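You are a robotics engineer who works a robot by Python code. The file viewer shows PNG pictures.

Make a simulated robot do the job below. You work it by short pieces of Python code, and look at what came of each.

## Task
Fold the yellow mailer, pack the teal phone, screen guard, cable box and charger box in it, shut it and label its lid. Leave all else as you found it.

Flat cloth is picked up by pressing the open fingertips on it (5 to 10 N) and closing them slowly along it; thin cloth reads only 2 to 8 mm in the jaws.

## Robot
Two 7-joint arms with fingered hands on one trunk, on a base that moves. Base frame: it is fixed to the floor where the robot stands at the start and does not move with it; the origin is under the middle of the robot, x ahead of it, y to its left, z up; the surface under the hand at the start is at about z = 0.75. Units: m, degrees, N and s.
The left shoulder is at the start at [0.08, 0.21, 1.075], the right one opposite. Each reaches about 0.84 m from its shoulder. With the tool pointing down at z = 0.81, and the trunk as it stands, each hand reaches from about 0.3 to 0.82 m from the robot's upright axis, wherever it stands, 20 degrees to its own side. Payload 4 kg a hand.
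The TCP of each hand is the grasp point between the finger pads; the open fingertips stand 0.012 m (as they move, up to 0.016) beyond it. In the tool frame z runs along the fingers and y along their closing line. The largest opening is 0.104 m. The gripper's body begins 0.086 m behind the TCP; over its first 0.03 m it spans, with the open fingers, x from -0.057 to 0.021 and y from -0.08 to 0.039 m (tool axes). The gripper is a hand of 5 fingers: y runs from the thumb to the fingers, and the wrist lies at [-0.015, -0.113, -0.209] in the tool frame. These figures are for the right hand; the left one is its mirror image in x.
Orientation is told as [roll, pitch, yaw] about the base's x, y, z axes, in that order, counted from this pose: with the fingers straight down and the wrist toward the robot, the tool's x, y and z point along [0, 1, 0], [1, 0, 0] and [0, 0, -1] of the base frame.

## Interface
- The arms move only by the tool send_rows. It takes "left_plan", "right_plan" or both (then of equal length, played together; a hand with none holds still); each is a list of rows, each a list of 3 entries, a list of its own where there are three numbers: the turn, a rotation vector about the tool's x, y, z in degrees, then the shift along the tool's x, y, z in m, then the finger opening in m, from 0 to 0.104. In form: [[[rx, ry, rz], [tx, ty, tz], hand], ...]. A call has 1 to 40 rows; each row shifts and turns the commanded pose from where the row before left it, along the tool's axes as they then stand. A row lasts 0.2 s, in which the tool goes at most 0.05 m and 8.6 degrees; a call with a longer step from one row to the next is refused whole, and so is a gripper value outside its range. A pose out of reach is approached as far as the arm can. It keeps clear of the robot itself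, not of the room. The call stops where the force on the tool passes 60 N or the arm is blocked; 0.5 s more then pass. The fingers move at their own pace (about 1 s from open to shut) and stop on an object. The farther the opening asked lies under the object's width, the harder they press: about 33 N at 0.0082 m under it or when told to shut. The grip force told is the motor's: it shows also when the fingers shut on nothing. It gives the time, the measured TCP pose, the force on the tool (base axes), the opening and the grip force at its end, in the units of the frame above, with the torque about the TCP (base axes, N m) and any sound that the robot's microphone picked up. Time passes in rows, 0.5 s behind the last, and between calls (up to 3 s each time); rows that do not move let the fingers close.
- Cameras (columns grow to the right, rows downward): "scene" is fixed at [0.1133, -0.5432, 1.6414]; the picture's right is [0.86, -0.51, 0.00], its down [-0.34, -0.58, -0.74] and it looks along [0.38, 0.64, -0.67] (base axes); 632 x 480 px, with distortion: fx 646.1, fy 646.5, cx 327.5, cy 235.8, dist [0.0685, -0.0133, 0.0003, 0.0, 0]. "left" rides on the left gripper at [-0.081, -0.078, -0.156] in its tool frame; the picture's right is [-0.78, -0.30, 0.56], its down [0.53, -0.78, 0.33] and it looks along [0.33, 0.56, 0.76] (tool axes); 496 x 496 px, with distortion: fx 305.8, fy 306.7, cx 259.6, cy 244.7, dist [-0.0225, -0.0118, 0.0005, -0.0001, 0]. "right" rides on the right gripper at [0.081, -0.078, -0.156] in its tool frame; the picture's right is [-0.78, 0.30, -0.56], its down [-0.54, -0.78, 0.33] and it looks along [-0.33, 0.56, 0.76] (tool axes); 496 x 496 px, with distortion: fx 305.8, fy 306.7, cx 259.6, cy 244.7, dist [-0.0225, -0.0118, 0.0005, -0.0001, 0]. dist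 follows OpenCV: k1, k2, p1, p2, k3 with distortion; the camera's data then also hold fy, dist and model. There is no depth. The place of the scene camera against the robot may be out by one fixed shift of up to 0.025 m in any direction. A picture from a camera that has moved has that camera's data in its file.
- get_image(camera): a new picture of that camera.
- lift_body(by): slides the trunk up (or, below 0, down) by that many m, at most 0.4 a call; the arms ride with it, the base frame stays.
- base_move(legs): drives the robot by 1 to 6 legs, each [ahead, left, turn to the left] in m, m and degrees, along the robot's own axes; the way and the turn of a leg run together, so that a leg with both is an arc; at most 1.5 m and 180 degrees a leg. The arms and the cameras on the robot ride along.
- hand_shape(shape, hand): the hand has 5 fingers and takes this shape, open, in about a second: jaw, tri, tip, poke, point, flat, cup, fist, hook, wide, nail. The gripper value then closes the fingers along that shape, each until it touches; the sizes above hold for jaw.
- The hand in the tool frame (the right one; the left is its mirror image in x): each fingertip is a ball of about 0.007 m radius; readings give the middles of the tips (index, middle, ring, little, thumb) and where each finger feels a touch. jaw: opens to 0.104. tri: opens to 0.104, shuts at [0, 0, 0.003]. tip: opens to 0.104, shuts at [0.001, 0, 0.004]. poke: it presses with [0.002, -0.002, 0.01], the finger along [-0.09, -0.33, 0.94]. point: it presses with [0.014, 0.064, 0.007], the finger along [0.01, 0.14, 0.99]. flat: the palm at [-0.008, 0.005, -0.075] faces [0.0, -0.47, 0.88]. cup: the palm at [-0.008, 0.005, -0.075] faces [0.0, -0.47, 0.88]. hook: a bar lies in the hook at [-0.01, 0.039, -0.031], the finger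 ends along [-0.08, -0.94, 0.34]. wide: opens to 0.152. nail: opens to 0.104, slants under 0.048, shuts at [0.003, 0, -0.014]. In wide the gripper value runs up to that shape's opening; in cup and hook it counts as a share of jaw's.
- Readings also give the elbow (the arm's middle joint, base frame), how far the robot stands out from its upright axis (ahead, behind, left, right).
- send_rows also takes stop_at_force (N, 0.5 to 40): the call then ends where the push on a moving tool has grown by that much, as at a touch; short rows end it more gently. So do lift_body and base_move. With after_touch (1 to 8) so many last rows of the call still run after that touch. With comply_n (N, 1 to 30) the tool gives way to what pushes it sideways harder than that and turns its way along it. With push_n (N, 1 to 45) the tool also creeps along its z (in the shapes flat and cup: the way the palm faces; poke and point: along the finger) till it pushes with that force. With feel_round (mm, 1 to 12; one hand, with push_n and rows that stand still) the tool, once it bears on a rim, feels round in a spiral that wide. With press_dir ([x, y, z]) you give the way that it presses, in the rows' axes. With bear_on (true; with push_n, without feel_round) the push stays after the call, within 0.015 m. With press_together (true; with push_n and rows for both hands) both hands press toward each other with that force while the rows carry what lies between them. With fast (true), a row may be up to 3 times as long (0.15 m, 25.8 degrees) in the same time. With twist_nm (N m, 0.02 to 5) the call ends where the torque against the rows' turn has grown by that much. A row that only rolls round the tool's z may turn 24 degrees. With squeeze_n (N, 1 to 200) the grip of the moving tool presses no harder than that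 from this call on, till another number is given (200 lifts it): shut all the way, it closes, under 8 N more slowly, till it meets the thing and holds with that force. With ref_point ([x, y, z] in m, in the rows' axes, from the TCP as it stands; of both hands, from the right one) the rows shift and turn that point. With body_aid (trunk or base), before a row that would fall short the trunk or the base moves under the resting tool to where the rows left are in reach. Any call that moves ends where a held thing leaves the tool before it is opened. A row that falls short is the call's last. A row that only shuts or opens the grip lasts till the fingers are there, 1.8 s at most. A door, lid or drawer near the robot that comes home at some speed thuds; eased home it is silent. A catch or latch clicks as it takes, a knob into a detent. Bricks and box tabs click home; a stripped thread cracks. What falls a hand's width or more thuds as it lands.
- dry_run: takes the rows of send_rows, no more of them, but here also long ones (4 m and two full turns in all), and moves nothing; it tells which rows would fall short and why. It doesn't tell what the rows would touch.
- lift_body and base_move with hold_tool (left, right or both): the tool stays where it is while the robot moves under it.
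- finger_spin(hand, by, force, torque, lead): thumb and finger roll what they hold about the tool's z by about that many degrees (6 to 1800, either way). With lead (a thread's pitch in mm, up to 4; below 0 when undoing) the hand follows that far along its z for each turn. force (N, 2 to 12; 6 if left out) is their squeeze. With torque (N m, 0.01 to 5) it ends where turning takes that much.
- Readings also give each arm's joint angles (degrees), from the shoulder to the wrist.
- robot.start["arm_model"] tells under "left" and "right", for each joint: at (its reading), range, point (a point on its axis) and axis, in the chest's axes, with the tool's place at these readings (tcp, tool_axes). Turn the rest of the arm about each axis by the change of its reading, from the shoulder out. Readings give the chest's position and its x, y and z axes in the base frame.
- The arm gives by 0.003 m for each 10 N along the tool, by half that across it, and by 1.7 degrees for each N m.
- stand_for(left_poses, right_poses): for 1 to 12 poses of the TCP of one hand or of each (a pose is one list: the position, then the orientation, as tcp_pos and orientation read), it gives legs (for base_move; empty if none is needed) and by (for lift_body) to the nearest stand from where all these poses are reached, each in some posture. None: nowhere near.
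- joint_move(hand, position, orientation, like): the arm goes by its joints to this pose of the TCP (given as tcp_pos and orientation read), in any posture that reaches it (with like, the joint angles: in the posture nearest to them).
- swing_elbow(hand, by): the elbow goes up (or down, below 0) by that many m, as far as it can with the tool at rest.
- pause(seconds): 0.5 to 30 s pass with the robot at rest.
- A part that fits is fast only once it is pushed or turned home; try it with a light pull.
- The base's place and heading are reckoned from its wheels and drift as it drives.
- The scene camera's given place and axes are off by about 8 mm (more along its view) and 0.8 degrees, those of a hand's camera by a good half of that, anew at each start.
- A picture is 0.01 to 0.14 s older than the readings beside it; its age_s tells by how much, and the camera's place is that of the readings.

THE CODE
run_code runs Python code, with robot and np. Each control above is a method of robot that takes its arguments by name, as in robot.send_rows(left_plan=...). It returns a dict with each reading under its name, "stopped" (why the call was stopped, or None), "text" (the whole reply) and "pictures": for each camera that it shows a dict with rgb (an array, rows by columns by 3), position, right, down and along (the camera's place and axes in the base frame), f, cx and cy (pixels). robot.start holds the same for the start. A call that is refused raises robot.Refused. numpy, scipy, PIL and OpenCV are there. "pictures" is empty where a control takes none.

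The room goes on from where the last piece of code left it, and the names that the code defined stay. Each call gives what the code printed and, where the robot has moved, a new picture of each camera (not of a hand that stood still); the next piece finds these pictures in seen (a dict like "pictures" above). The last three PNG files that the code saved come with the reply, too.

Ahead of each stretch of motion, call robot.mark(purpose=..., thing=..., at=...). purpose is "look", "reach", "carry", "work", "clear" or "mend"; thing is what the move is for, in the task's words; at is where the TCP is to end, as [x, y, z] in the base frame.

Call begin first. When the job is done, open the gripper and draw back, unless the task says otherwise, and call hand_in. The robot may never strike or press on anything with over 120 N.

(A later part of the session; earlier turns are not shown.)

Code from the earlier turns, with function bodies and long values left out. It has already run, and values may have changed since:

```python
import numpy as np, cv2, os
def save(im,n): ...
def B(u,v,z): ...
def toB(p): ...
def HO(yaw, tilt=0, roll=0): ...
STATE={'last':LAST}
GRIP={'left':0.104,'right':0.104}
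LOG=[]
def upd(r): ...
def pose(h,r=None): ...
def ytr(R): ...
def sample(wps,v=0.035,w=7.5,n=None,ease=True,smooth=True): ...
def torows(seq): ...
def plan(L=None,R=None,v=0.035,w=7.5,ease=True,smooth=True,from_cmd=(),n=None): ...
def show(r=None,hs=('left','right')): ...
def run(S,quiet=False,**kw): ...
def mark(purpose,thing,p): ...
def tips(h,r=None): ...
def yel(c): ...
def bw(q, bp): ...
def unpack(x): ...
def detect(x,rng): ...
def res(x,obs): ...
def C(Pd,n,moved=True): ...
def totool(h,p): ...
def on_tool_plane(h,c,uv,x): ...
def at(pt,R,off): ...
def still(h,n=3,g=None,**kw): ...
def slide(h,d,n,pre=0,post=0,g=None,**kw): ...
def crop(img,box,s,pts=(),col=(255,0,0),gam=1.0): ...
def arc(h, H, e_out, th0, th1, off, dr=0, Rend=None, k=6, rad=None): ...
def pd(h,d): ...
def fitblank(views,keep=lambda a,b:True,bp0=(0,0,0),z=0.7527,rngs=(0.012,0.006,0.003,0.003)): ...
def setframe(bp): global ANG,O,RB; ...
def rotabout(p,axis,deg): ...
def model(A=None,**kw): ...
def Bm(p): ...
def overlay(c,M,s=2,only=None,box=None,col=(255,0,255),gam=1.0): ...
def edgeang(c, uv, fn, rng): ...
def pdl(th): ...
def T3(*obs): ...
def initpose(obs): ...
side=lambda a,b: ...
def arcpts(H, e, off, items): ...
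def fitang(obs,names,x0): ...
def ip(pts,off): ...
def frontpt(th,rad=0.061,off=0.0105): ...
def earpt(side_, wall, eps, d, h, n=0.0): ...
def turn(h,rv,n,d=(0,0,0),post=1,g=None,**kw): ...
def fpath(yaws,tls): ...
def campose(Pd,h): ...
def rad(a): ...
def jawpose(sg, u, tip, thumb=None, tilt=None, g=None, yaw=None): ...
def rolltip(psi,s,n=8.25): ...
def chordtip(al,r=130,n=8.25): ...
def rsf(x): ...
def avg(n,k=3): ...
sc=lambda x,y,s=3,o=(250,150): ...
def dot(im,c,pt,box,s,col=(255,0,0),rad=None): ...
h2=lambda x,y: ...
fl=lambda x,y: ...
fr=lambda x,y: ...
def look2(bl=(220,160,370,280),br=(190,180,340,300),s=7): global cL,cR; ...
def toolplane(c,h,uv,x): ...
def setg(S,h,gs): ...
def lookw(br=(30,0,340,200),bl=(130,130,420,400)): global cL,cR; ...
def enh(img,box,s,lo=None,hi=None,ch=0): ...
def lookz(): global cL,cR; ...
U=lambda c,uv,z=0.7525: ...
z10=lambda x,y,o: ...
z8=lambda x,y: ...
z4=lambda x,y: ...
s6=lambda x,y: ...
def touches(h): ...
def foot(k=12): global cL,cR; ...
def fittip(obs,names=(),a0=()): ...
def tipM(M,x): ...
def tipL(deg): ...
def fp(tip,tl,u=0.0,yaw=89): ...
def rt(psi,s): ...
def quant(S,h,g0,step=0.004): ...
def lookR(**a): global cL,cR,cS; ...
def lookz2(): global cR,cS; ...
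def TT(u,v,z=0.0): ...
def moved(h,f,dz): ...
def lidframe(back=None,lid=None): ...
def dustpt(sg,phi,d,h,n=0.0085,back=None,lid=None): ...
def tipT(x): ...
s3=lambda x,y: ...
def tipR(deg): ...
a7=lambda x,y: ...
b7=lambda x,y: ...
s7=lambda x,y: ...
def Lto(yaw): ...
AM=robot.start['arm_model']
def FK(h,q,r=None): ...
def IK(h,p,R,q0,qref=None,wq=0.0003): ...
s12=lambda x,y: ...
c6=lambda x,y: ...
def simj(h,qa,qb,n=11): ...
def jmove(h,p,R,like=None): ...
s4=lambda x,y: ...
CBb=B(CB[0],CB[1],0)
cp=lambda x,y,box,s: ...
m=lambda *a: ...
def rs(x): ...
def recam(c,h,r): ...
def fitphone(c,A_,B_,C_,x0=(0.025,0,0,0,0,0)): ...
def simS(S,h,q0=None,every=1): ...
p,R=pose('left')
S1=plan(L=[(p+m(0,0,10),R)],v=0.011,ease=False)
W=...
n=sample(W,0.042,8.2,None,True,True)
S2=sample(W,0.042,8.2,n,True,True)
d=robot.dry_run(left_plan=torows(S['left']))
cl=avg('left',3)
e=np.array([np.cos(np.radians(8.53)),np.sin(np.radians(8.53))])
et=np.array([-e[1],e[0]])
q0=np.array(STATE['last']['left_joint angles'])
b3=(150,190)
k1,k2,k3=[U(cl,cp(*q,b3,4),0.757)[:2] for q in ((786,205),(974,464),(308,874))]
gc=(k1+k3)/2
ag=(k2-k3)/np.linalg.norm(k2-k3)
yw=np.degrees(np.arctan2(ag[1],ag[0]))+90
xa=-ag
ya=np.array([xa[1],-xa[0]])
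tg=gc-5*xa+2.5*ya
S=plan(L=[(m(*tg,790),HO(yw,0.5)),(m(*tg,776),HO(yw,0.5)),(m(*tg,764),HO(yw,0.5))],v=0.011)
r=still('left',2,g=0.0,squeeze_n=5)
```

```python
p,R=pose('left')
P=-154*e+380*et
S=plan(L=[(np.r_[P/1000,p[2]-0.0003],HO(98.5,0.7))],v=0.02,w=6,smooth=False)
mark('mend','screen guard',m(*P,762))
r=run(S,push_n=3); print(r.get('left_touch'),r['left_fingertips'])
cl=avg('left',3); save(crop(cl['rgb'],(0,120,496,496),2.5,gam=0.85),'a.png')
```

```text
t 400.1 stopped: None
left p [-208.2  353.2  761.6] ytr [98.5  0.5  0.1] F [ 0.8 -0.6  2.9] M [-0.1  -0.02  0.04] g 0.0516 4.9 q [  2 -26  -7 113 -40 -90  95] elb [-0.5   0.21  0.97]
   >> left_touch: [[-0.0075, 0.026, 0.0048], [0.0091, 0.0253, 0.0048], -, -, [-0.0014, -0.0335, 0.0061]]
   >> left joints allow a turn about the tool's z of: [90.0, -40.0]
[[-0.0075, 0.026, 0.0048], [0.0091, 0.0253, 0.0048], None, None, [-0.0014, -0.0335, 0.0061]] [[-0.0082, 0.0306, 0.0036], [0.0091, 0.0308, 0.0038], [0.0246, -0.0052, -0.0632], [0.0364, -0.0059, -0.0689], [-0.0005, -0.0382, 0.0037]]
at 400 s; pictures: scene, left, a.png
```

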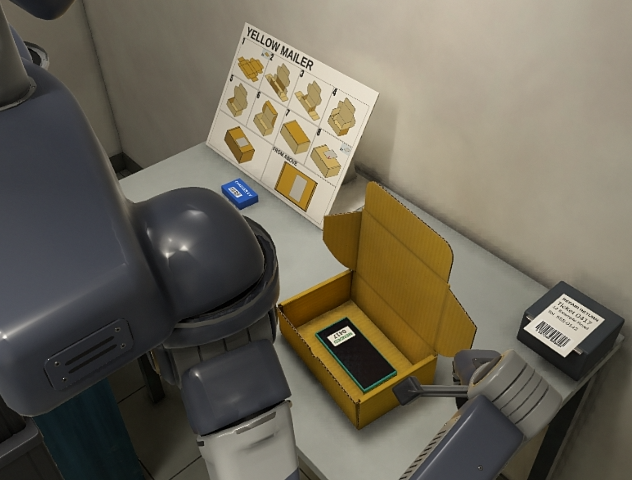

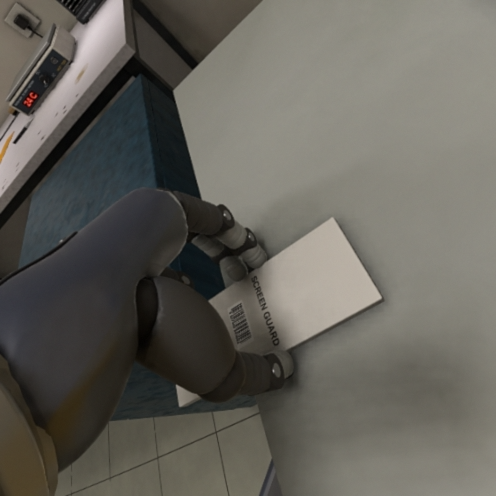

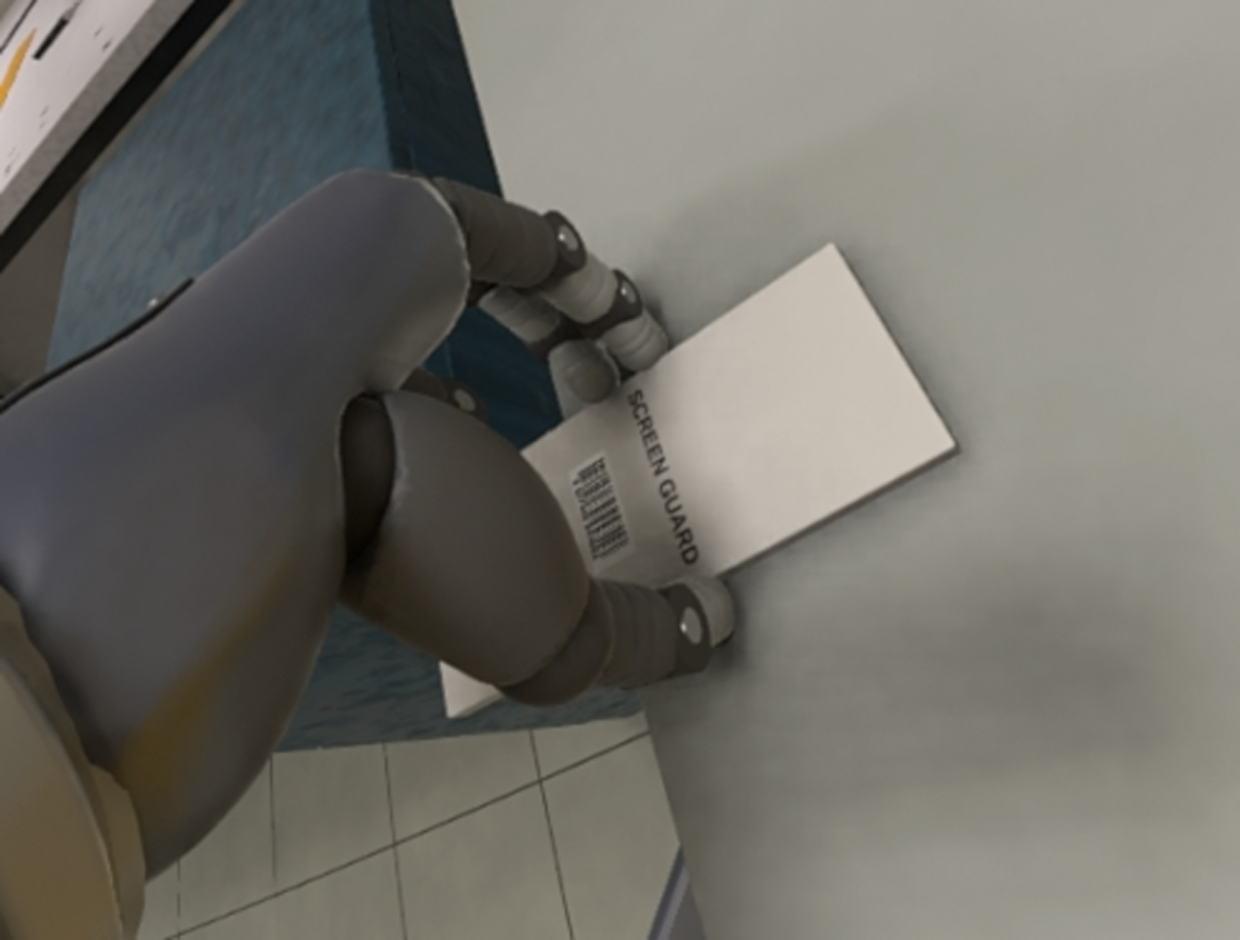

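```python
b4=(0,120)
ed=[U(cl,cp(*q,b4,2.5),0.7515)[:2] for q in ((453,5),(500,190),(562,420),(645,720),(705,935))]
print([round(float(x@e),1) for x in ed])
ks=[U(cl,cp(*q,b4,2.5),0.757)[:2] for q in ((832,243),(955,443),(449,716))]
print([(round(float(x@e),1),round(float(x@et),1)) for x in ks],'COM',(ks[0]+ks[2])/2@e,(ks[0]+ks[2])/2@et)
print([(round(t[:2]@e*1000,1),round(t[:2]@et*1000,1),round(t[2]*1000,1)) for t in tips('left')])
```

```text
[-180.6, -181.2, -180.5, -179.7, -179.3]
[(-87.2, 405.0), (-86.4, 347.9), (-236.2, 347.0)] COM -161.7183689958476 375.9963851279995
[(np.float64(-145.3), np.float64(410.8), np.float64(758.3)), (np.float64(-162.6), np.float64(411.0), np.float64(758.1)), (np.float64(-178.0), np.float64(374.4), np.float64(824.8)), (np.float64(-189.8), np.float64(373.7), np.float64(830.5)), (np.float64(-153.0), np.float64(342.0), np.float64(757.6))]
at 400 s; pictures: none, as the robot has not moved
```

```python
r=still('left',1,g=0.070); p,R=pose('left')
P1=-160*e+378.5*et; P2=-198*e+378*et
S=plan(L=[(m(*P1,766),HO(98.5,0.5)),(m(*(-194*e+378*et),766),HO(98.5,0.5)),(m(*P2,762),HO(98.5,0.5)),(m(*P2,757),HO(98.5,0.5))],v=0.011,smooth=False)
mark('mend','screen guard',m(*P2,756))
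r=run(S); print(r.get('left_touch'))
print([(round(t[:2]@e*1000,1),round(t[:2]@et*1000,1),round(t[2]*1000,1)) for t in tips('left')])
cl=avg('left',3); save(crop(cl['rgb'],(150,150,450,430),4,gam=0.85),'a.png')
```

```text
t 401.6 stopped: None
left p [-207.7  352.7  761.5] ytr [98.4  0.6  0. ] F [ 1.1 -1.2  3.2] M [-0.15  0.01  0.01] g 0.0722 5.5 q [  2 -26  -7 113 -40 -90  95] elb [-0.5   0.21  0.97]
   >> left_mean force: [0.03, 0.01, 2.3]
   >> left_touch: [-, -, -, -, [-0.0039, -0.0499, 0.0113]]
   >> right_mean force: [0.14, 0.06, 0.0]
   >> left joints allow a turn about the tool's z of: [90.0, -40.0]
t 403.3 stopped: None
left p [-252.6  344.3  755.8] ytr [98.3  0.8  0.2] F [-0.1 -0.6  0.2] M [-0.05 -0.02 -0.03] g 0.0691 0.1 q [  2 -37  -7 116 -42 -85 100] elb [-0.55  0.21  1.  ]
   >> left joints allow a turn about the tool's z of: [70.0, -50.0]
None
[(np.float64(-190.7), np.float64(419.5), np.float64(752.5)), (np.float64(-208.0), np.float64(420.0), np.float64(751.8)), (np.float64(-223.6), np.float64(369.9), np.float64(812.4)), (np.float64(-235.5), np.float64(369.3), np.float64(817.3)), (np.float64(-198.7), np.float64(334.5), np.float64(752.9))]
at 403 s; pictures: scene, left, a.png
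```

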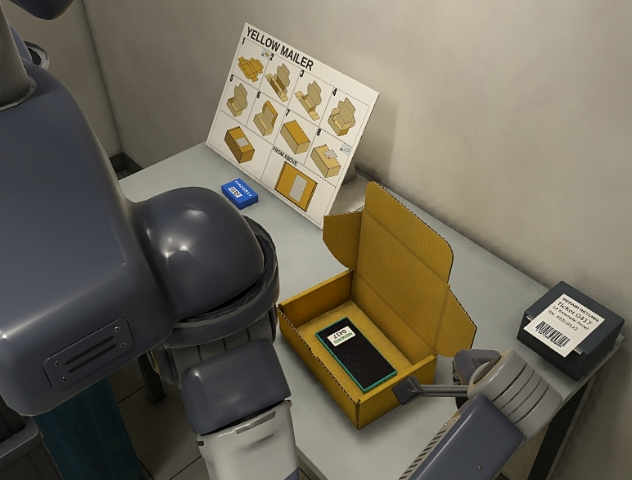

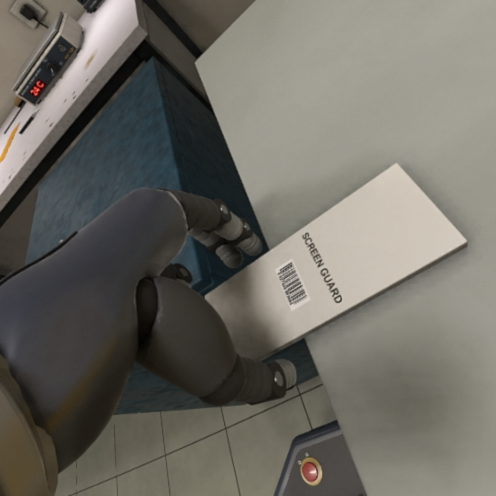

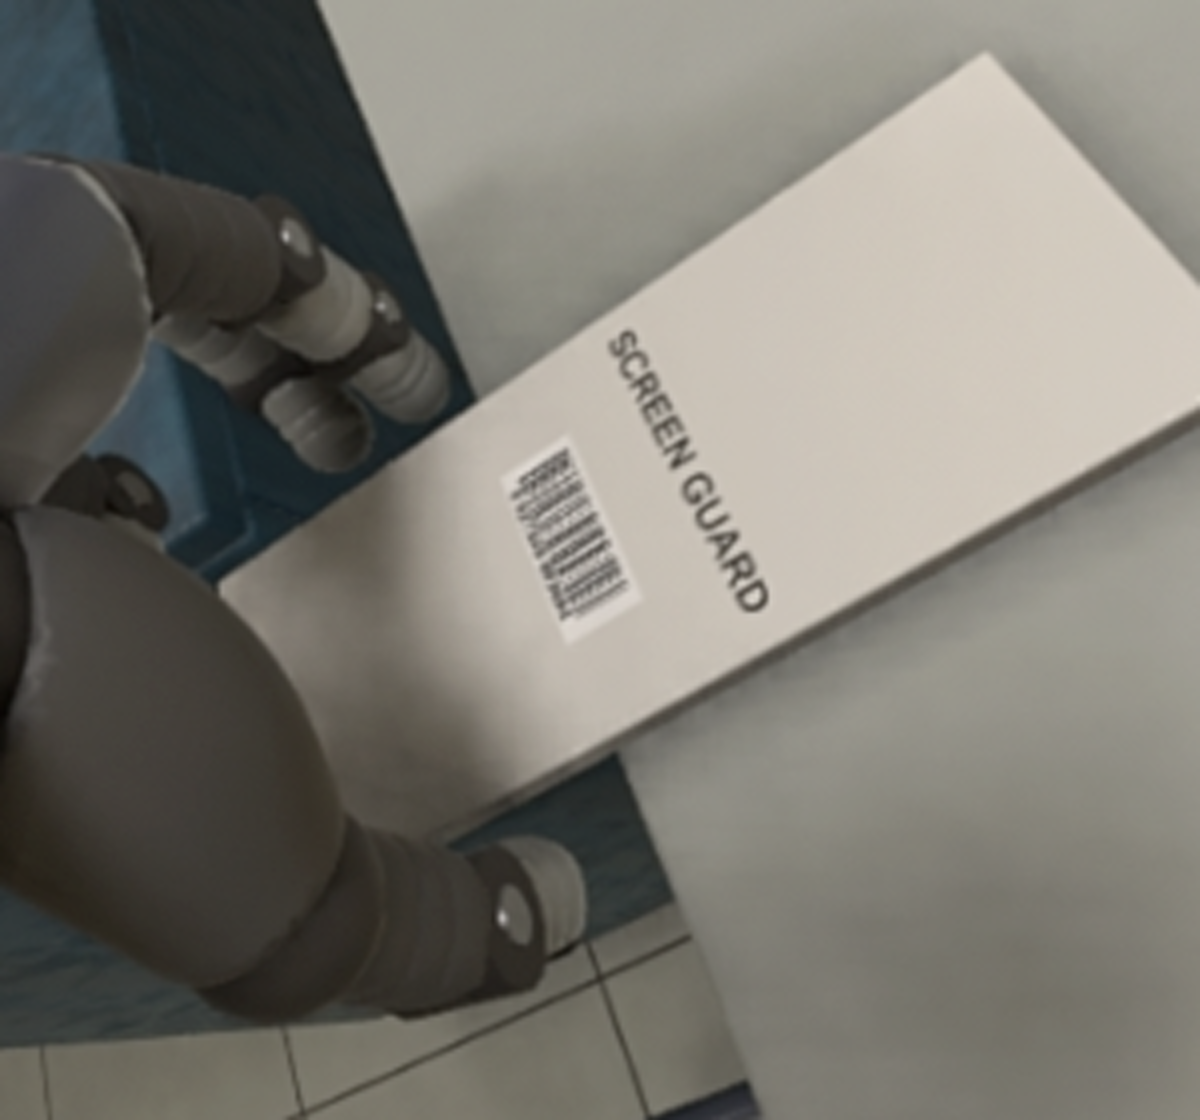

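```python
r=still('left',3,g=0.0,squeeze_n=12); print(r.get('left_touch'),r['left_fingertips'])
```

```text
t 405.4 stopped: None
left p [-252.6  343.   755. ] ytr [98.4  0.7  0.1] F [ 0.2 -0.4 -0.8] M [-0.   -0.02  0.  ] g 0.0517 11.4 q [  2 -37  -7 116 -42 -85 100] elb [-0.55  0.21  1.  ]
   >> left_mean force: [0.1, 0.0, 0.17]
   >> left_touch: [[-0.0087, 0.0288, 0.0042], [0.0087, 0.0293, 0.0041], -, -, [0.0002, -0.0283, 0.0028]]
   >> right_mean force: [0.06, -0.02, -0.01]
   >> left joints allow a turn about the tool's z of: [80.0, -50.0]
[[-0.0087, 0.0288, 0.0042], [0.0087, 0.0293, 0.0041], None, None, [0.0002, -0.0283, 0.0028]] [[-0.0088, 0.0338, 0.0033], [0.0083, 0.0342, 0.0041], [0.0252, -0.0058, -0.0638], [0.0362, -0.0061, -0.0703], [-0.0009, -0.0326, 0.0028]]
at 405 s; pictures: scene, left
```

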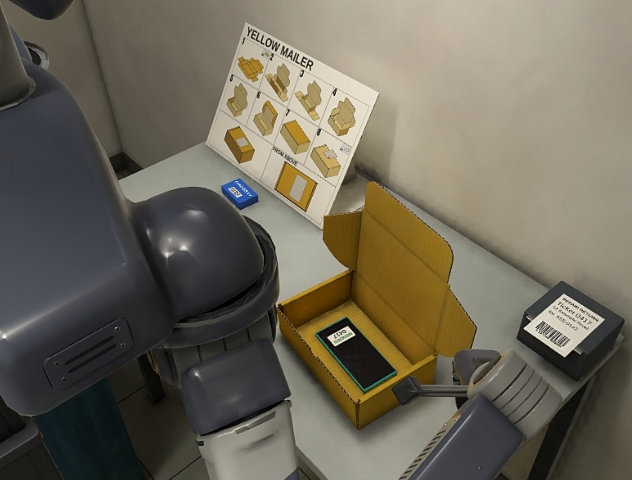

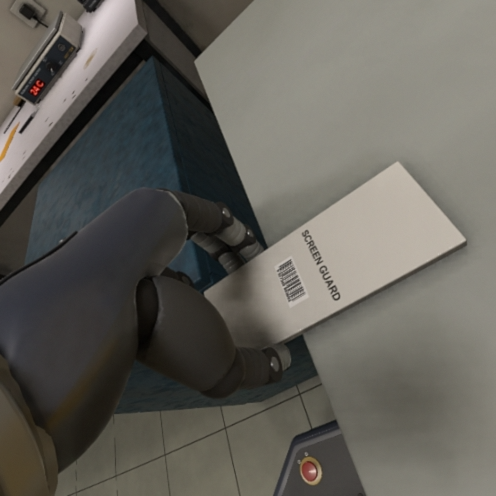

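```python
p,R=pose('left')
S1=plan(L=[(p+m(1,0,12),R)],v=0.013,ease=False)
W=[(p+m(1,0,12),R,0.0),(m(-195,325,790),HO(82,0.5,-1),0.0),(m(-115,290,838),HO(48,0.3,-2),0.0),(m(-72,220,870),HO(18,0,-3),0.0),(m(-46,130,874),HO(2,0,-3),0.0),(m(-12,50,864),HO(0,0,-3),0.0),(m(2,37,825),HO(0,0,-3),0.0),(m(2,37,790),HO(0,0,-3),0.0)]
n=sample(W,0.034,7.2,None,True,True); S2=sample(W,0.034,7.2,n,True,True)
S={'left':S1['left']+S2[1:]}
print('x axis z-comp',HO(0,0,-3)[2,0])
d=robot.dry_run(left_plan=torows(S['left'])); print(len(S['left']),d['text'])
if 'every row is in reach' in d['text']:
    mark('carry','screen guard',m(2,37,773))
    r=run(S); print(r.get('left_touch'))
```

```text
x axis z-comp -0.052335956242943835
22 every row is in reach
left fingertips at the last pose, as now bent (base frame): [[0.533, 0.053, 0.788], [0.532, 0.071, 0.787], [0.491, 0.088, 0.854], [0.49, 0.1, 0.859], [0.466, 0.058, 0.788]]
t 410.8 stopped: None
left p [  3.4  40.9 790.1] ytr [ 0.4  0.3 -3.2] F [-0.6 -0.4 -0.1] M [-0.   -0.01  0.03] g 0.0514 11.9 q [-28   5 -16  95 -19 -69  40] elb [-0.35  0.24  0.92]
   >> left_touch: [[-0.0092, 0.0292, 0.0035], [0.0087, 0.0294, 0.0044], -, -, [-0.001, -0.0281, 0.0034]]
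   >> left joints allow a turn about the tool's z of: [210.0, -160.0]
[[-0.0092, 0.0292, 0.0035], [0.0087, 0.0294, 0.0044], None, None, [-0.001, -0.0281, 0.0034]]
at 411 s; pictures: scene, left
```

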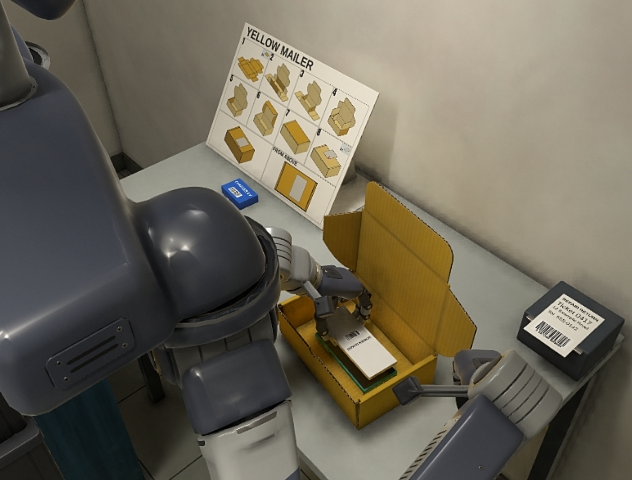

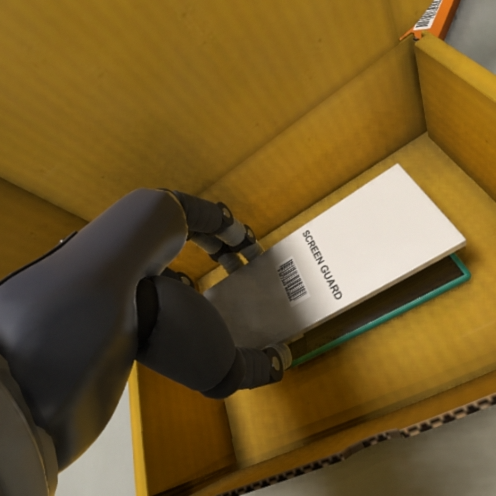

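```python
cl=C(seen,'left'); print('phone corner',U(cl,(468,275),0.759),U(cl,(297,364),0.759))
S=plan(L=[(m(1.5,38,779),HO(0,0.5,1.5)),(m(1.5,38,769),HO(0,0.5,2)),(m(1.5,38,771),HO(0,0.5,2))],v=0.005,smooth=False,ease=False)
rows=torows({'left':S['left'][:-1]}['left'])
R=HO(0,0.5,2); rows.append([[0,0,0],[float(x) for x in R.T@np.array([0,0,0.002])],0.0])
r=upd(robot.send_rows(left_plan=rows,stop_at_force=2.5,after_touch=1)); LOG.append(r); show(r,('left',))
```

```text
phone corner [-29.1 -71.1 759. ] [-31.7  40.2 759. ]
t 412.1 stopped: None
left p [5.000e-01 3.750e+01 7.753e+02] ytr [-0.5  0.2  2.2] F [ 0.3  0.3 -0.5] M [ 0.02 -0.    0.03] g 0.0513 12.0 q [-30   7 -18  91 -24 -70  42] elb [-0.34  0.24  0.93]
   >> left_touch: [[-0.0092, 0.0289, 0.004], [0.0091, 0.0284, 0.0048], -, -, [0.0005, -0.0278, 0.0033]]
   >> left joints allow a turn about the tool's z of: [210.0, -140.0]
at 412 s; pictures: scene, left
```

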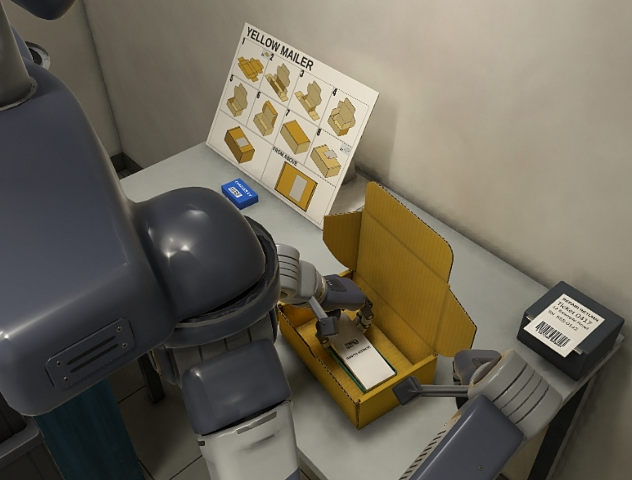

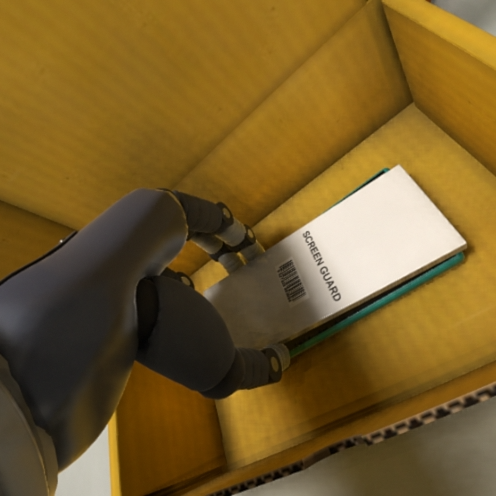

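```python
p,R=pose('left')
rows=[[[0,0,0],[float(x) for x in R.T@np.array([0.0005,0,-0.002])],0.0],[[0,0,0],[0,0,0],0.074]]
mark('clear','screen guard',p)
r=upd(robot.send_rows(left_plan=rows)); LOG.append(r); GRIP['left']=0.074; show(r,('left',))
print(np.round(toB(np.array(CBb))*1000,1))
cr=avg('right',3); save(crop(cr['rgb'],(230,190,330,300),9,gam=0.8),'a.png')
print(AM['right']['range'])
```

```text
t 413.8 stopped: None
left p [  2.   37.7 773.5] ytr [-0.5  0.1  2.2] F [0.3 0.7 0.5] M [ 0.01 -0.01 -0.03] g 0.074 0.0 q [-30   7 -18  91 -24 -70  42] elb [-0.34  0.24  0.93]
   >> left joints allow a turn about the tool's z of: [210.0, -140.0]
[ 171.3 -170.     0. ]
[[-107.0, 107.0], [-66.0, 124.0], [-147.0, 147.0], [2.0, 147.0], [-164.0, 164.0], [-115.0, 115.0], [-172.0, 172.0]]
at 414 s; pictures: scene, left, a.png
```

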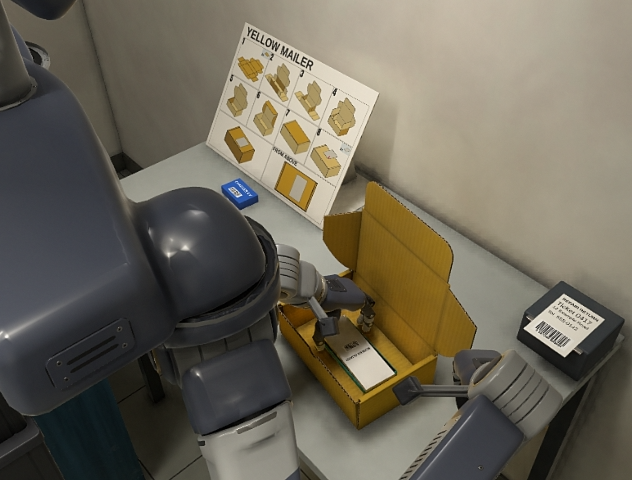

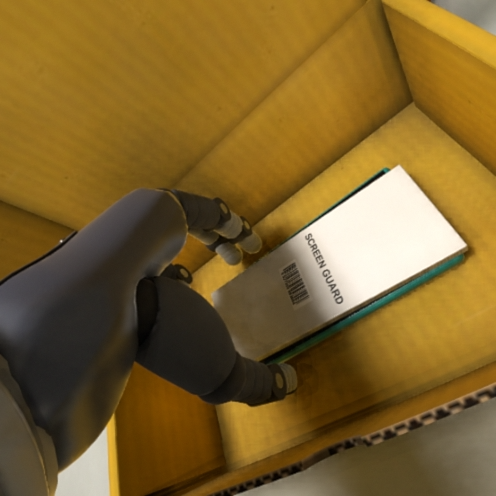

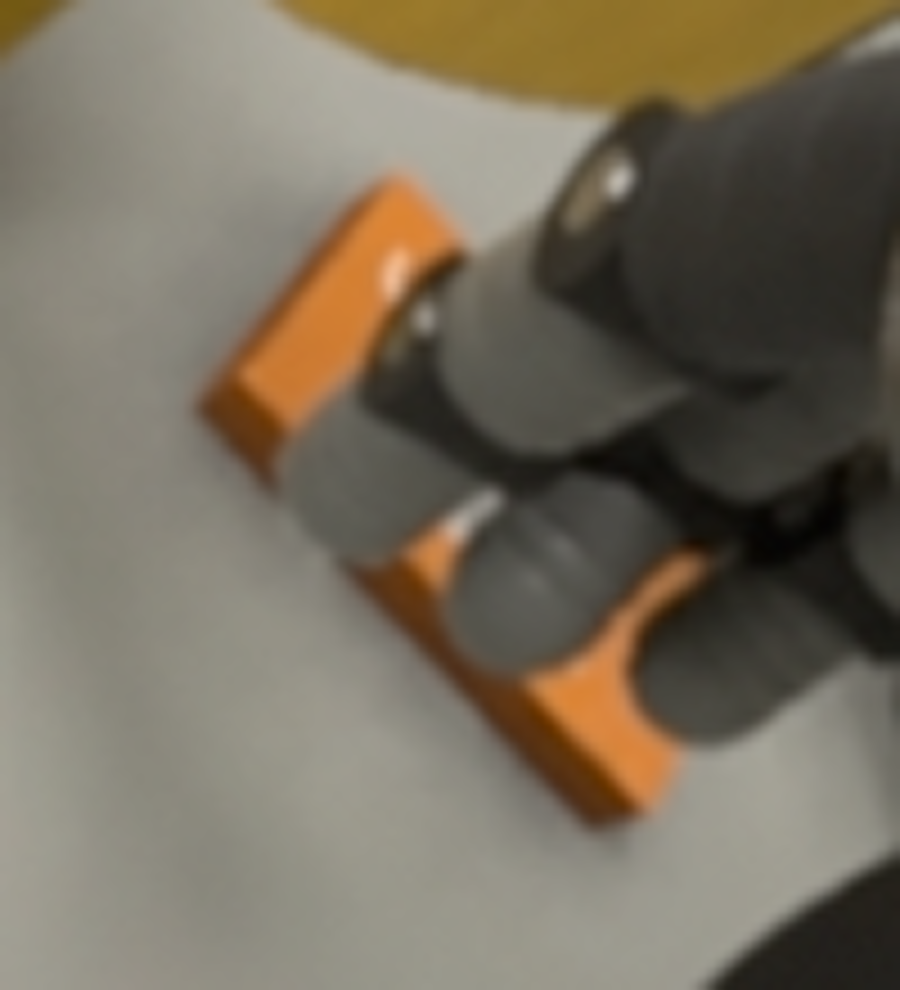

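```python
b5=(230,190)
bot=[U(cr,cp(*q,b5,9),0.7515) for q in ((197,407),(592,828))]; print('bottom',bot)
for z in (0.763,0.766,0.769): print(z,[U(cr,cp(*q,b5,9),z)[:2] for q in ((238,372),(644,814),(399,170))])
cs=avg('scene',4); save(crop(cs['rgb'],(500,265,632,395),8,gam=0.8),'a.png')
print(np.round(toB(TT(0.25,-0.232,0.83))*1000),np.round(toB(TT(0.25,-0.35,0.83))*1000))
save(overlay(cr,model(),2,only=('dR','lid','base','back')),'b.png')
```

```text
bottom [array([ 128.8, -150.2,  751.5]), array([ 185.4, -218.7,  751.5])]
0.763 [array([ 128.2, -149. ]), array([ 185.2, -219.2]), array([ 168.7, -116.6])]
0.766 [array([ 125.7, -150.1]), array([ 182.1, -219.6]), array([ 165.7, -118. ])]
0.769 [array([ 123.1, -151.2]), array([ 179. , -219.9]), array([ 162.8, -119.4])]
[ 261. -122.  830.] [ 278. -238.  830.]
at 414 s; pictures: a.png, b.png
```

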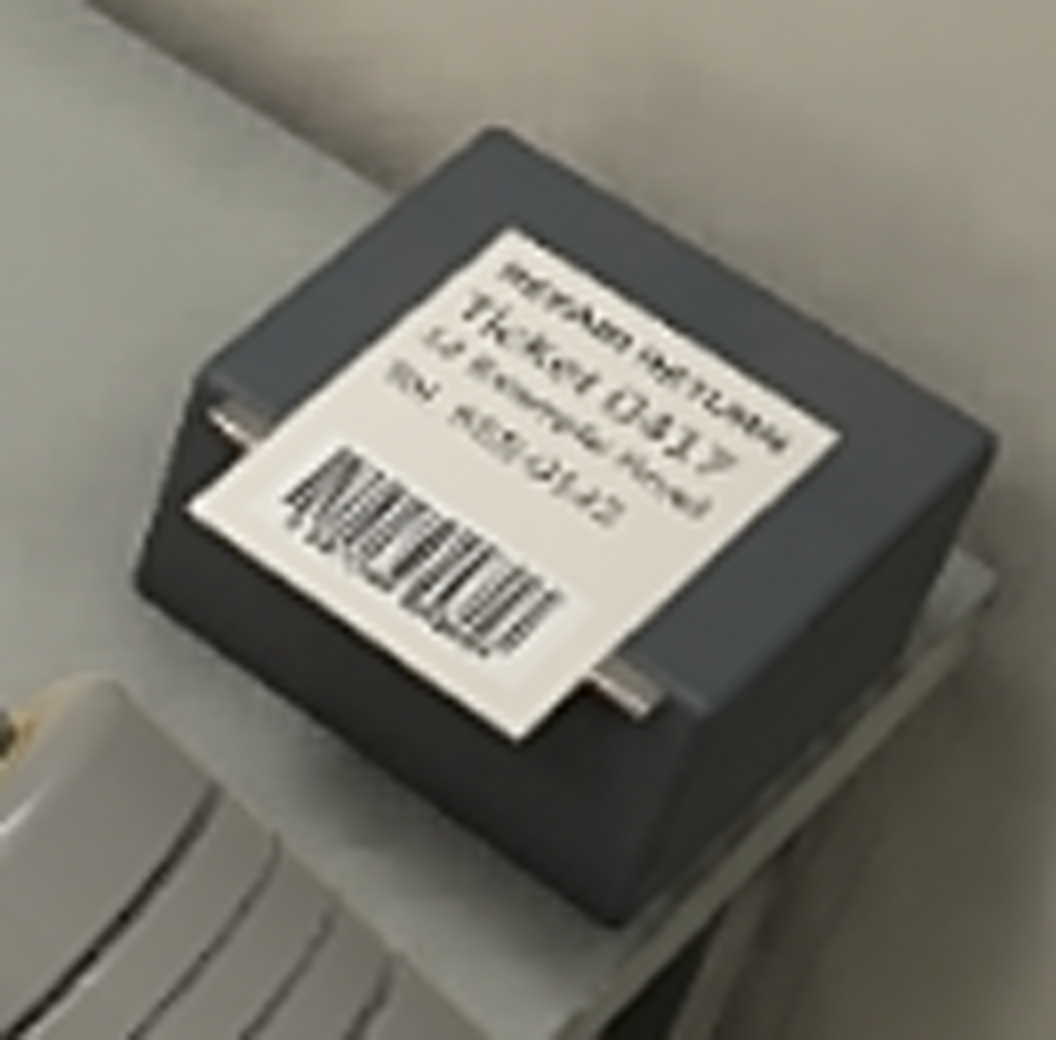

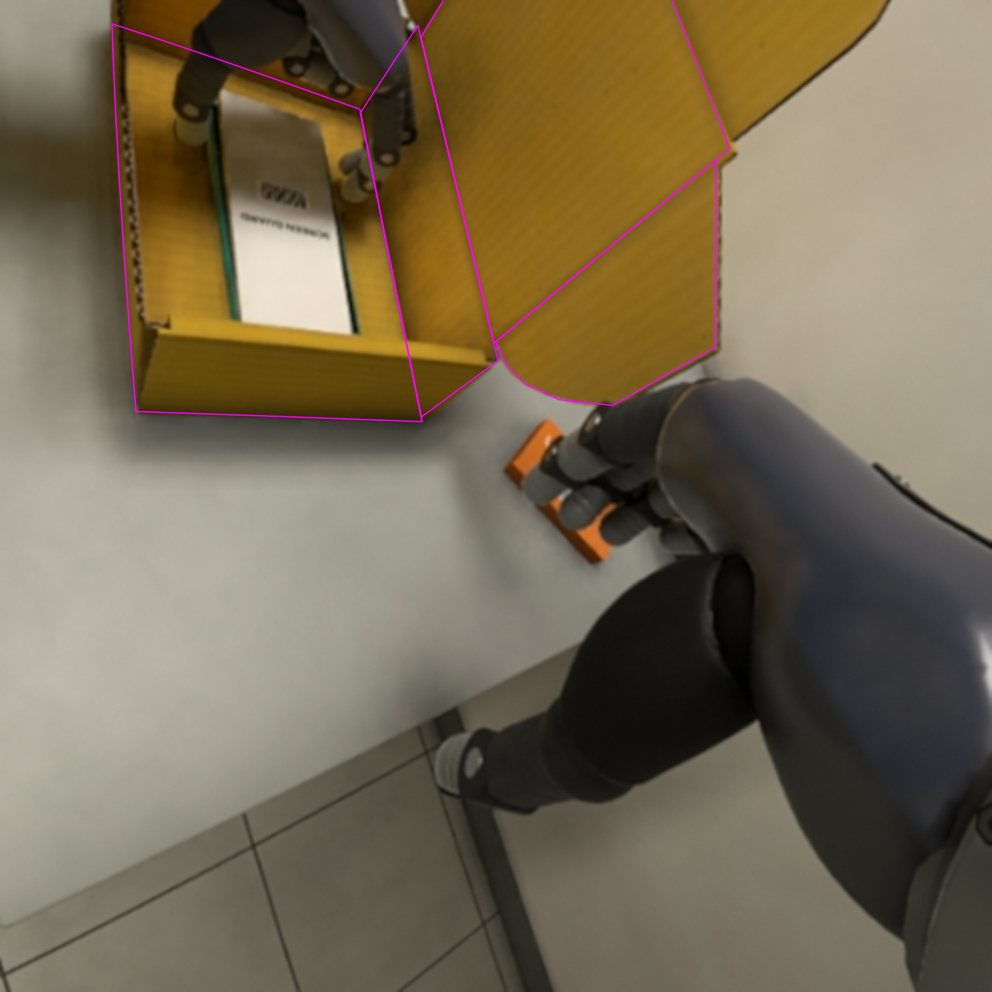

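```python
b6=(500,265)
print('disp bottom',[U(cs,cp(*q,b6,8),0.7515) for q in ((138,592),(615,932))])
for z in (0.82,0.83,0.84):
    print(z,'top',[U(cs,cp(*q,b6,8),z)[:2] for q in ((200,378),(700,715),(495,125),(1000,440))],'label',[U(cs,cp(*q,b6,8),z)[:2] for q in ((187,510),(518,742),(841,437),(512,226))])
cb=np.array([177.,-168.]); ac=np.array([np.cos(np.radians(-50.7)),np.sin(np.radians(-50.7))])
def handpts(h,p,R):
    s=1 if h=='right' else -1
    P={'cam':(81,-78,-156),'wrist':(-15,-113,-209),'bodyA':(21,-80,-100),'bodyB':(21,39,-100),'bodyC':(-57,39,-100),'bodyD':(-57,-80,-100),'idx':(6,52,3),'lit':(-43,52,-15),'th':(0,-52,3),'knk':(-43,60,-60)}
    return {k:np.round(p*1000+R@(np.array(v)*[s,1,1])) for k,v in P.items()}
for yw,sh,rl in ((39.3,0,0),(39.3,15,10),(50,12,8),(55,12,5)):
    R=HO(yw,0,rl); print(yw,sh,rl,handpts('right',m(*(cb+sh*ac),762),R))
q0=np.array(STATE['last']['right_joint angles'])
for qq in (q0,[-10,30,10,80,0,-70,0],[-30,0,40,90,40,-70,-30]):
    print([np.round(x,2) for x in IK('right',m(*(cb+12*ac),762),HO(50,0,8),np.array(qq,float))])
```

```text
disp bottom [array([ 259.1, -128.7,  751.5]), array([ 274.8, -244.2,  751.5])]
0.82 top [array([ 260.3, -127.2]), array([ 276.3, -242.1]), array([ 368.4, -111.2]), array([ 383.7, -229. ])] label [array([ 231.6, -150.8]), array([ 241.7, -227.1]), array([ 357.5, -210.8]), array([ 347.9, -133.7])]
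0.83 top [array([ 252.1, -132.2]), array([ 267.9, -245.7]), array([ 358.9, -116.4]), array([ 374. , -232.8])] label [array([ 223.8, -155.5]), array([ 233.7, -230.9]), array([ 348.1, -214.8]), array([ 338.7, -138.6])]
0.84 top [array([ 244. , -137.2]), array([ 259.6, -249.4]), array([ 349.5, -121.6]), array([ 364.4, -236.6])] label [array([ 215.9, -160.2]), array([ 225.8, -234.7]), array([ 338.8, -218.8]), array([ 329.5, -143.6])]
39.3 0 0 {'cam': array([  65., -155.,  918.]), 'wrist': array([  99., -251.,  971.]), 'bodyA': array([ 102., -202.,  862.]), 'bodyB': array([ 194., -127.,  862.]), 'bodyC': array([ 243., -187.,  862.]), 'bodyD': array([ 151., -263.,  862.]), 'idx': array([ 213., -130.,  759.]), 'lit': array([ 244., -168.,  777.]), 'th': array([ 137., -201.,  759.]), 'knk': array([ 251., -163.,  822.])}
39.3 15 10 {'cam': array([  93., -188.,  930.]), 'wrist': array([ 131., -291.,  965.]), 'bodyA': array([ 122., -228.,  864.]), 'bodyB': array([ 215., -152.,  864.]), 'bodyC': array([ 263., -212.,  851.]), 'bodyD': array([ 171., -287.,  851.]), 'idx': array([ 223., -142.,  760.]), 'lit': array([ 255., -181.,  769.]), 'th': array([ 146., -212.,  759.]), 'knk': array([ 266., -182.,  814.])}
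50 12 8 {'cam': array([  90., -199.,  928.]), 'wrist': array([ 146., -292.,  967.]), 'bodyA': array([ 128., -234.,  864.]), 'bodyB': array([ 204., -143.,  864.]), 'bodyC': array([ 264., -193.,  853.]), 'bodyD': array([ 187., -284.,  853.]), 'idx': array([ 213., -133.,  760.]), 'lit': array([ 252., -166.,  771.]), 'th': array([ 151., -217.,  759.]), 'knk': array([ 262., -164.,  815.])}
55 12 5 {'cam': array([  85., -203.,  924.]), 'wrist': array([ 147., -289.,  969.]), 'bodyA': array([ 129., -236.,  863.]), 'bodyB': array([ 197., -138.,  863.]), 'bodyC': array([ 261., -183.,  857.]), 'bodyD': array([ 192., -280.,  857.]), 'idx': array([ 209., -131.,  760.]), 'lit': array([ 251., -160.,  773.]), 'th': array([ 155., -220.,  759.]), 'knk': array([ 258., -156.,  818.])}
[array([-106.  ,  -44.31,   90.02,   72.53,   81.36,  -44.02,  -51.37]), np.float64(0.59)]
[array([ 14.43,  35.74,  16.86,  51.  ,  27.75, -80.24, -71.35]), np.float64(0.0)]
[array([  9.46,  36.93,  27.54,  51.01,  21.55, -81.56, -74.28]), np.float64(0.0)]
at 414 s; pictures: none, as the robot has not moved
```

```python
q0=np.array(STATE['last']['right_joint angles'])
for P,yw in ((m(150,-200,860),56),(m(120,-250,880),56)):
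    for qq in ([-10,30,10,80,0,-70,0],[-30,0,40,90,40,-70,-30]):
        q,er=IK('right',P,HO(yw,0,-6),np.array(qq,float)); print(np.round(P*1000),np.round(q),round(er,3)); simj('right',q0,q,7)
S=plan(R=[(m(110,-240,880),HO(56,0,-5)),(m(160,-170,830),HO(56,0,-6)),(m(165,-154,785),HO(56,0,-6))],v=0.035)
print(robot.dry_run(right_plan=torows(S['right']))['text'])
```

```text
[ 150. -200.  860.] [ 15.  28.  14.  83.  28. -94. -72.] 0.0
0.0 [   5. -242.  895.] [53.1  0.1 -2.6] maxu [  88. -223.  907.] minz 890 v -294 -186 elb [-342. -414. 1042.]
0.2 [ -46. -229.  816.] [48.1 -1.9  7.4] maxu [  39. -218.  817.] minz 809 v -277 -177 elb [-385. -352.  995.]
0.3 [ -67. -180.  770.] [47.1 -0.7 14.6] maxu [  18. -170.  765.] minz 764 v -227 -128 elb [-393. -280.  958.]
0.5 [ -46. -127.  758.] [48.5  3.  17.1] maxu [  39. -115.  754.] minz 749 v -174 -73 elb [-367. -215.  935.]
0.7 [  11. -102.  773.] [51.4  6.3 13.7] maxu [ 95. -86. 777.] minz 761 v -151 -46 elb [-312. -172.  925.]
0.8 [  85. -124.  809.] [54.7  6.1  5.2] maxu [ 167. -104.  821.] minz 797 v -176 -66 elb [-242. -162.  930.]
1.0 [ 150. -200.  860.] [56. -0. -6.] maxu [ 231. -176.  876.] minz 855 v -254 -142 elb [-175. -188.  950.]
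[ 150. -200.  860.] [  4.  30.  29.  83.  21. -96. -77.] 0.0
0.0 [   5. -242.  895.] [53.1  0.1 -2.6] maxu [  88. -223.  907.] minz 890 v -294 -186 elb [-342. -414. 1042.]
0.2 [ -36. -237.  821.] [48.6 -2.   5. ] maxu [  49. -225.  824.] minz 814 v -285 -184 elb [-379. -353.  993.]
0.3 [ -54. -198.  774.] [47.6 -1.5 10.8] maxu [  31. -188.  771.] minz 767 v -245 -146 elb [-385. -282.  956.]
0.5 [ -36. -152.  756.] [49.  1. 13.] maxu [  49. -140.  755.] minz 750 v -200 -99 elb [-359. -215.  933.]
0.7 [  15. -126.  768.] [51.6  3.7 10.6] maxu [  99. -110.  772.] minz 759 v -176 -71 elb [-306. -167.  925.]
0.8 [  84. -140.  804.] [54.6  4.   3.7] maxu [ 166. -119.  815.] minz 794 v -192 -82 elb [-236. -147.  932.]
1.0 [ 150. -200.  860.] [56.  0. -6.] maxu [ 231. -176.  876.] minz 855 v -254 -142 elb [-165. -160.  955.]
[ 120. -250.  880.] [  21.   28.   16.   87.   29. -102.  -77.] 0.0
0.0 [   5. -242.  895.] [53.1  0.1 -2.6] maxu [  88. -223.  907.] minz 890 v -294 -186 elb [-342. -414. 1042.]
0.2 [ -50. -233.  820.] [48.6 -2.   7.3] maxu [  34. -221.  820.] minz 812 v -281 -180 elb [-388. -350.  995.]
0.3 [ -73. -187.  779.] [47.8 -0.4 14.3] maxu [  12. -176.  774.] minz 773 v -234 -134 elb [-397. -276.  958.]
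0.5 [ -52. -142.  771.] [49.2  3.7 16.5] maxu [  33. -129.  769.] minz 762 v -190 -88 elb [-368. -210.  934.]
0.7 [   4. -128.  790.] [52.   7.2 12.8] maxu [  88. -111.  796.] minz 777 v -177 -72 elb [-311. -170.  925.]
0.8 [  70. -163.  828.] [55.1  6.7  4.3] maxu [ 152. -143.  841.] minz 815 v -215 -106 elb [-240. -166.  930.]
1.0 [ 120. -250.  880.] [56. -0. -6.] maxu [ 201. -226.  896.] minz 875 v -304 -192 elb [-176. -201.  950.]
[ 120. -250.  880.] [  12.   30.   30.   87.   23. -105.  -81.] 0.0
0.0 [   5. -242.  895.] [53.1  0.1 -2.6] maxu [  88. -223.  907.] minz 890 v -294 -186 elb [-342. -414. 1042.]
0.2 [ -41. -239.  824.] [49.1 -2.2  5.1] maxu [  43. -226.  827.] minz 816 v -288 -186 elb [-383. -351.  993.]
0.3 [ -62. -204.  782.] [48.4 -1.4 10.9] maxu [  23. -192.  780.] minz 775 v -252 -151 elb [-389. -277.  956.]
0.5 [ -44. -165.  769.] [49.8  1.6 12.8] maxu [  40. -151.  769.] minz 763 v -213 -110 elb [-361. -211.  933.]
0.7 [   5. -150.  785.] [52.3  4.5 10.1] maxu [  89. -133.  790.] minz 775 v -200 -94 elb [-304. -166.  925.]
0.8 [  68. -177.  823.] [55.   4.6  3.1] maxu [ 150. -156.  835.] minz 813 v -229 -119 elb [-233. -153.  932.]
1.0 [ 120. -250.  880.] [56.  0. -6.] maxu [ 201. -226.  896.] minz 875 v -304 -192 elb [-163. -177.  956.]
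right hand would fall short: row 6, 7, 8, 9 (row 6: joint 1 at its end (1 is at the shoulder); short by 0.022 m and 0.0 degrees; another posture of the arm reaches the last pose; with body_aid the robot looks for a place from which the rows are in reach)
right fingertips at the last pose, as now bent (base frame): [[0.69, -0.079, 0.781], [0.705, -0.088, 0.783], [0.718, -0.095, 0.788], [0.73, -0.101, 0.805], [0.647, -0.164, 0.782]]
at 414 s; pictures: scene
```

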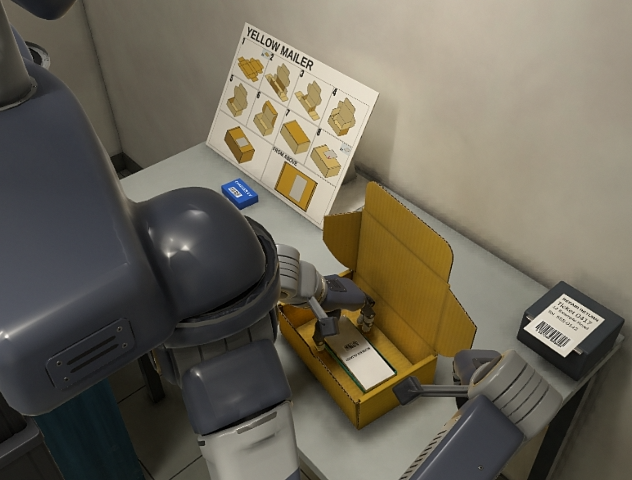

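```python
mark('reach','cable box',m(165,-154,762))
r=upd(robot.swing_elbow(hand='right',by=-0.095)); LOG.append(r); show(r,('right',))
S=plan(R=[(m(110,-240,880),HO(56,0,-5)),(m(160,-170,830),HO(56,0,-6)),(m(165,-154,762),HO(56,0,-6))],v=0.035)
print(robot.dry_run(right_plan=torows(S['right']))['text'])
```

```text
t 415.1 stopped: None
right p [   7.6 -242.5  895.1] ytr [53.  -0.  -2.6] F [0.8 0.6 0.8] M [-0.01  0.02  0.02] g 0.0809 0.1 q [-83 -25 112 110  58 -96 -55] elb [-0.31 -0.3   0.95]
right hand would fall short: row 5, 6, 7, 8, 9 (row 5: joint 1 at its end (1 is at the shoulder); short by 0.004 m and 0.0 degrees; another posture of the arm reaches the last pose; with body_aid the robot looks for a place from which the rows are in reach)
right fingertips at the last pose, as now bent (base frame): [[0.69, -0.079, 0.757], [0.705, -0.088, 0.759], [0.718, -0.095, 0.765], [0.73, -0.101, 0.781], [0.647, -0.164, 0.759]]
at 415 s; pictures: scene
```

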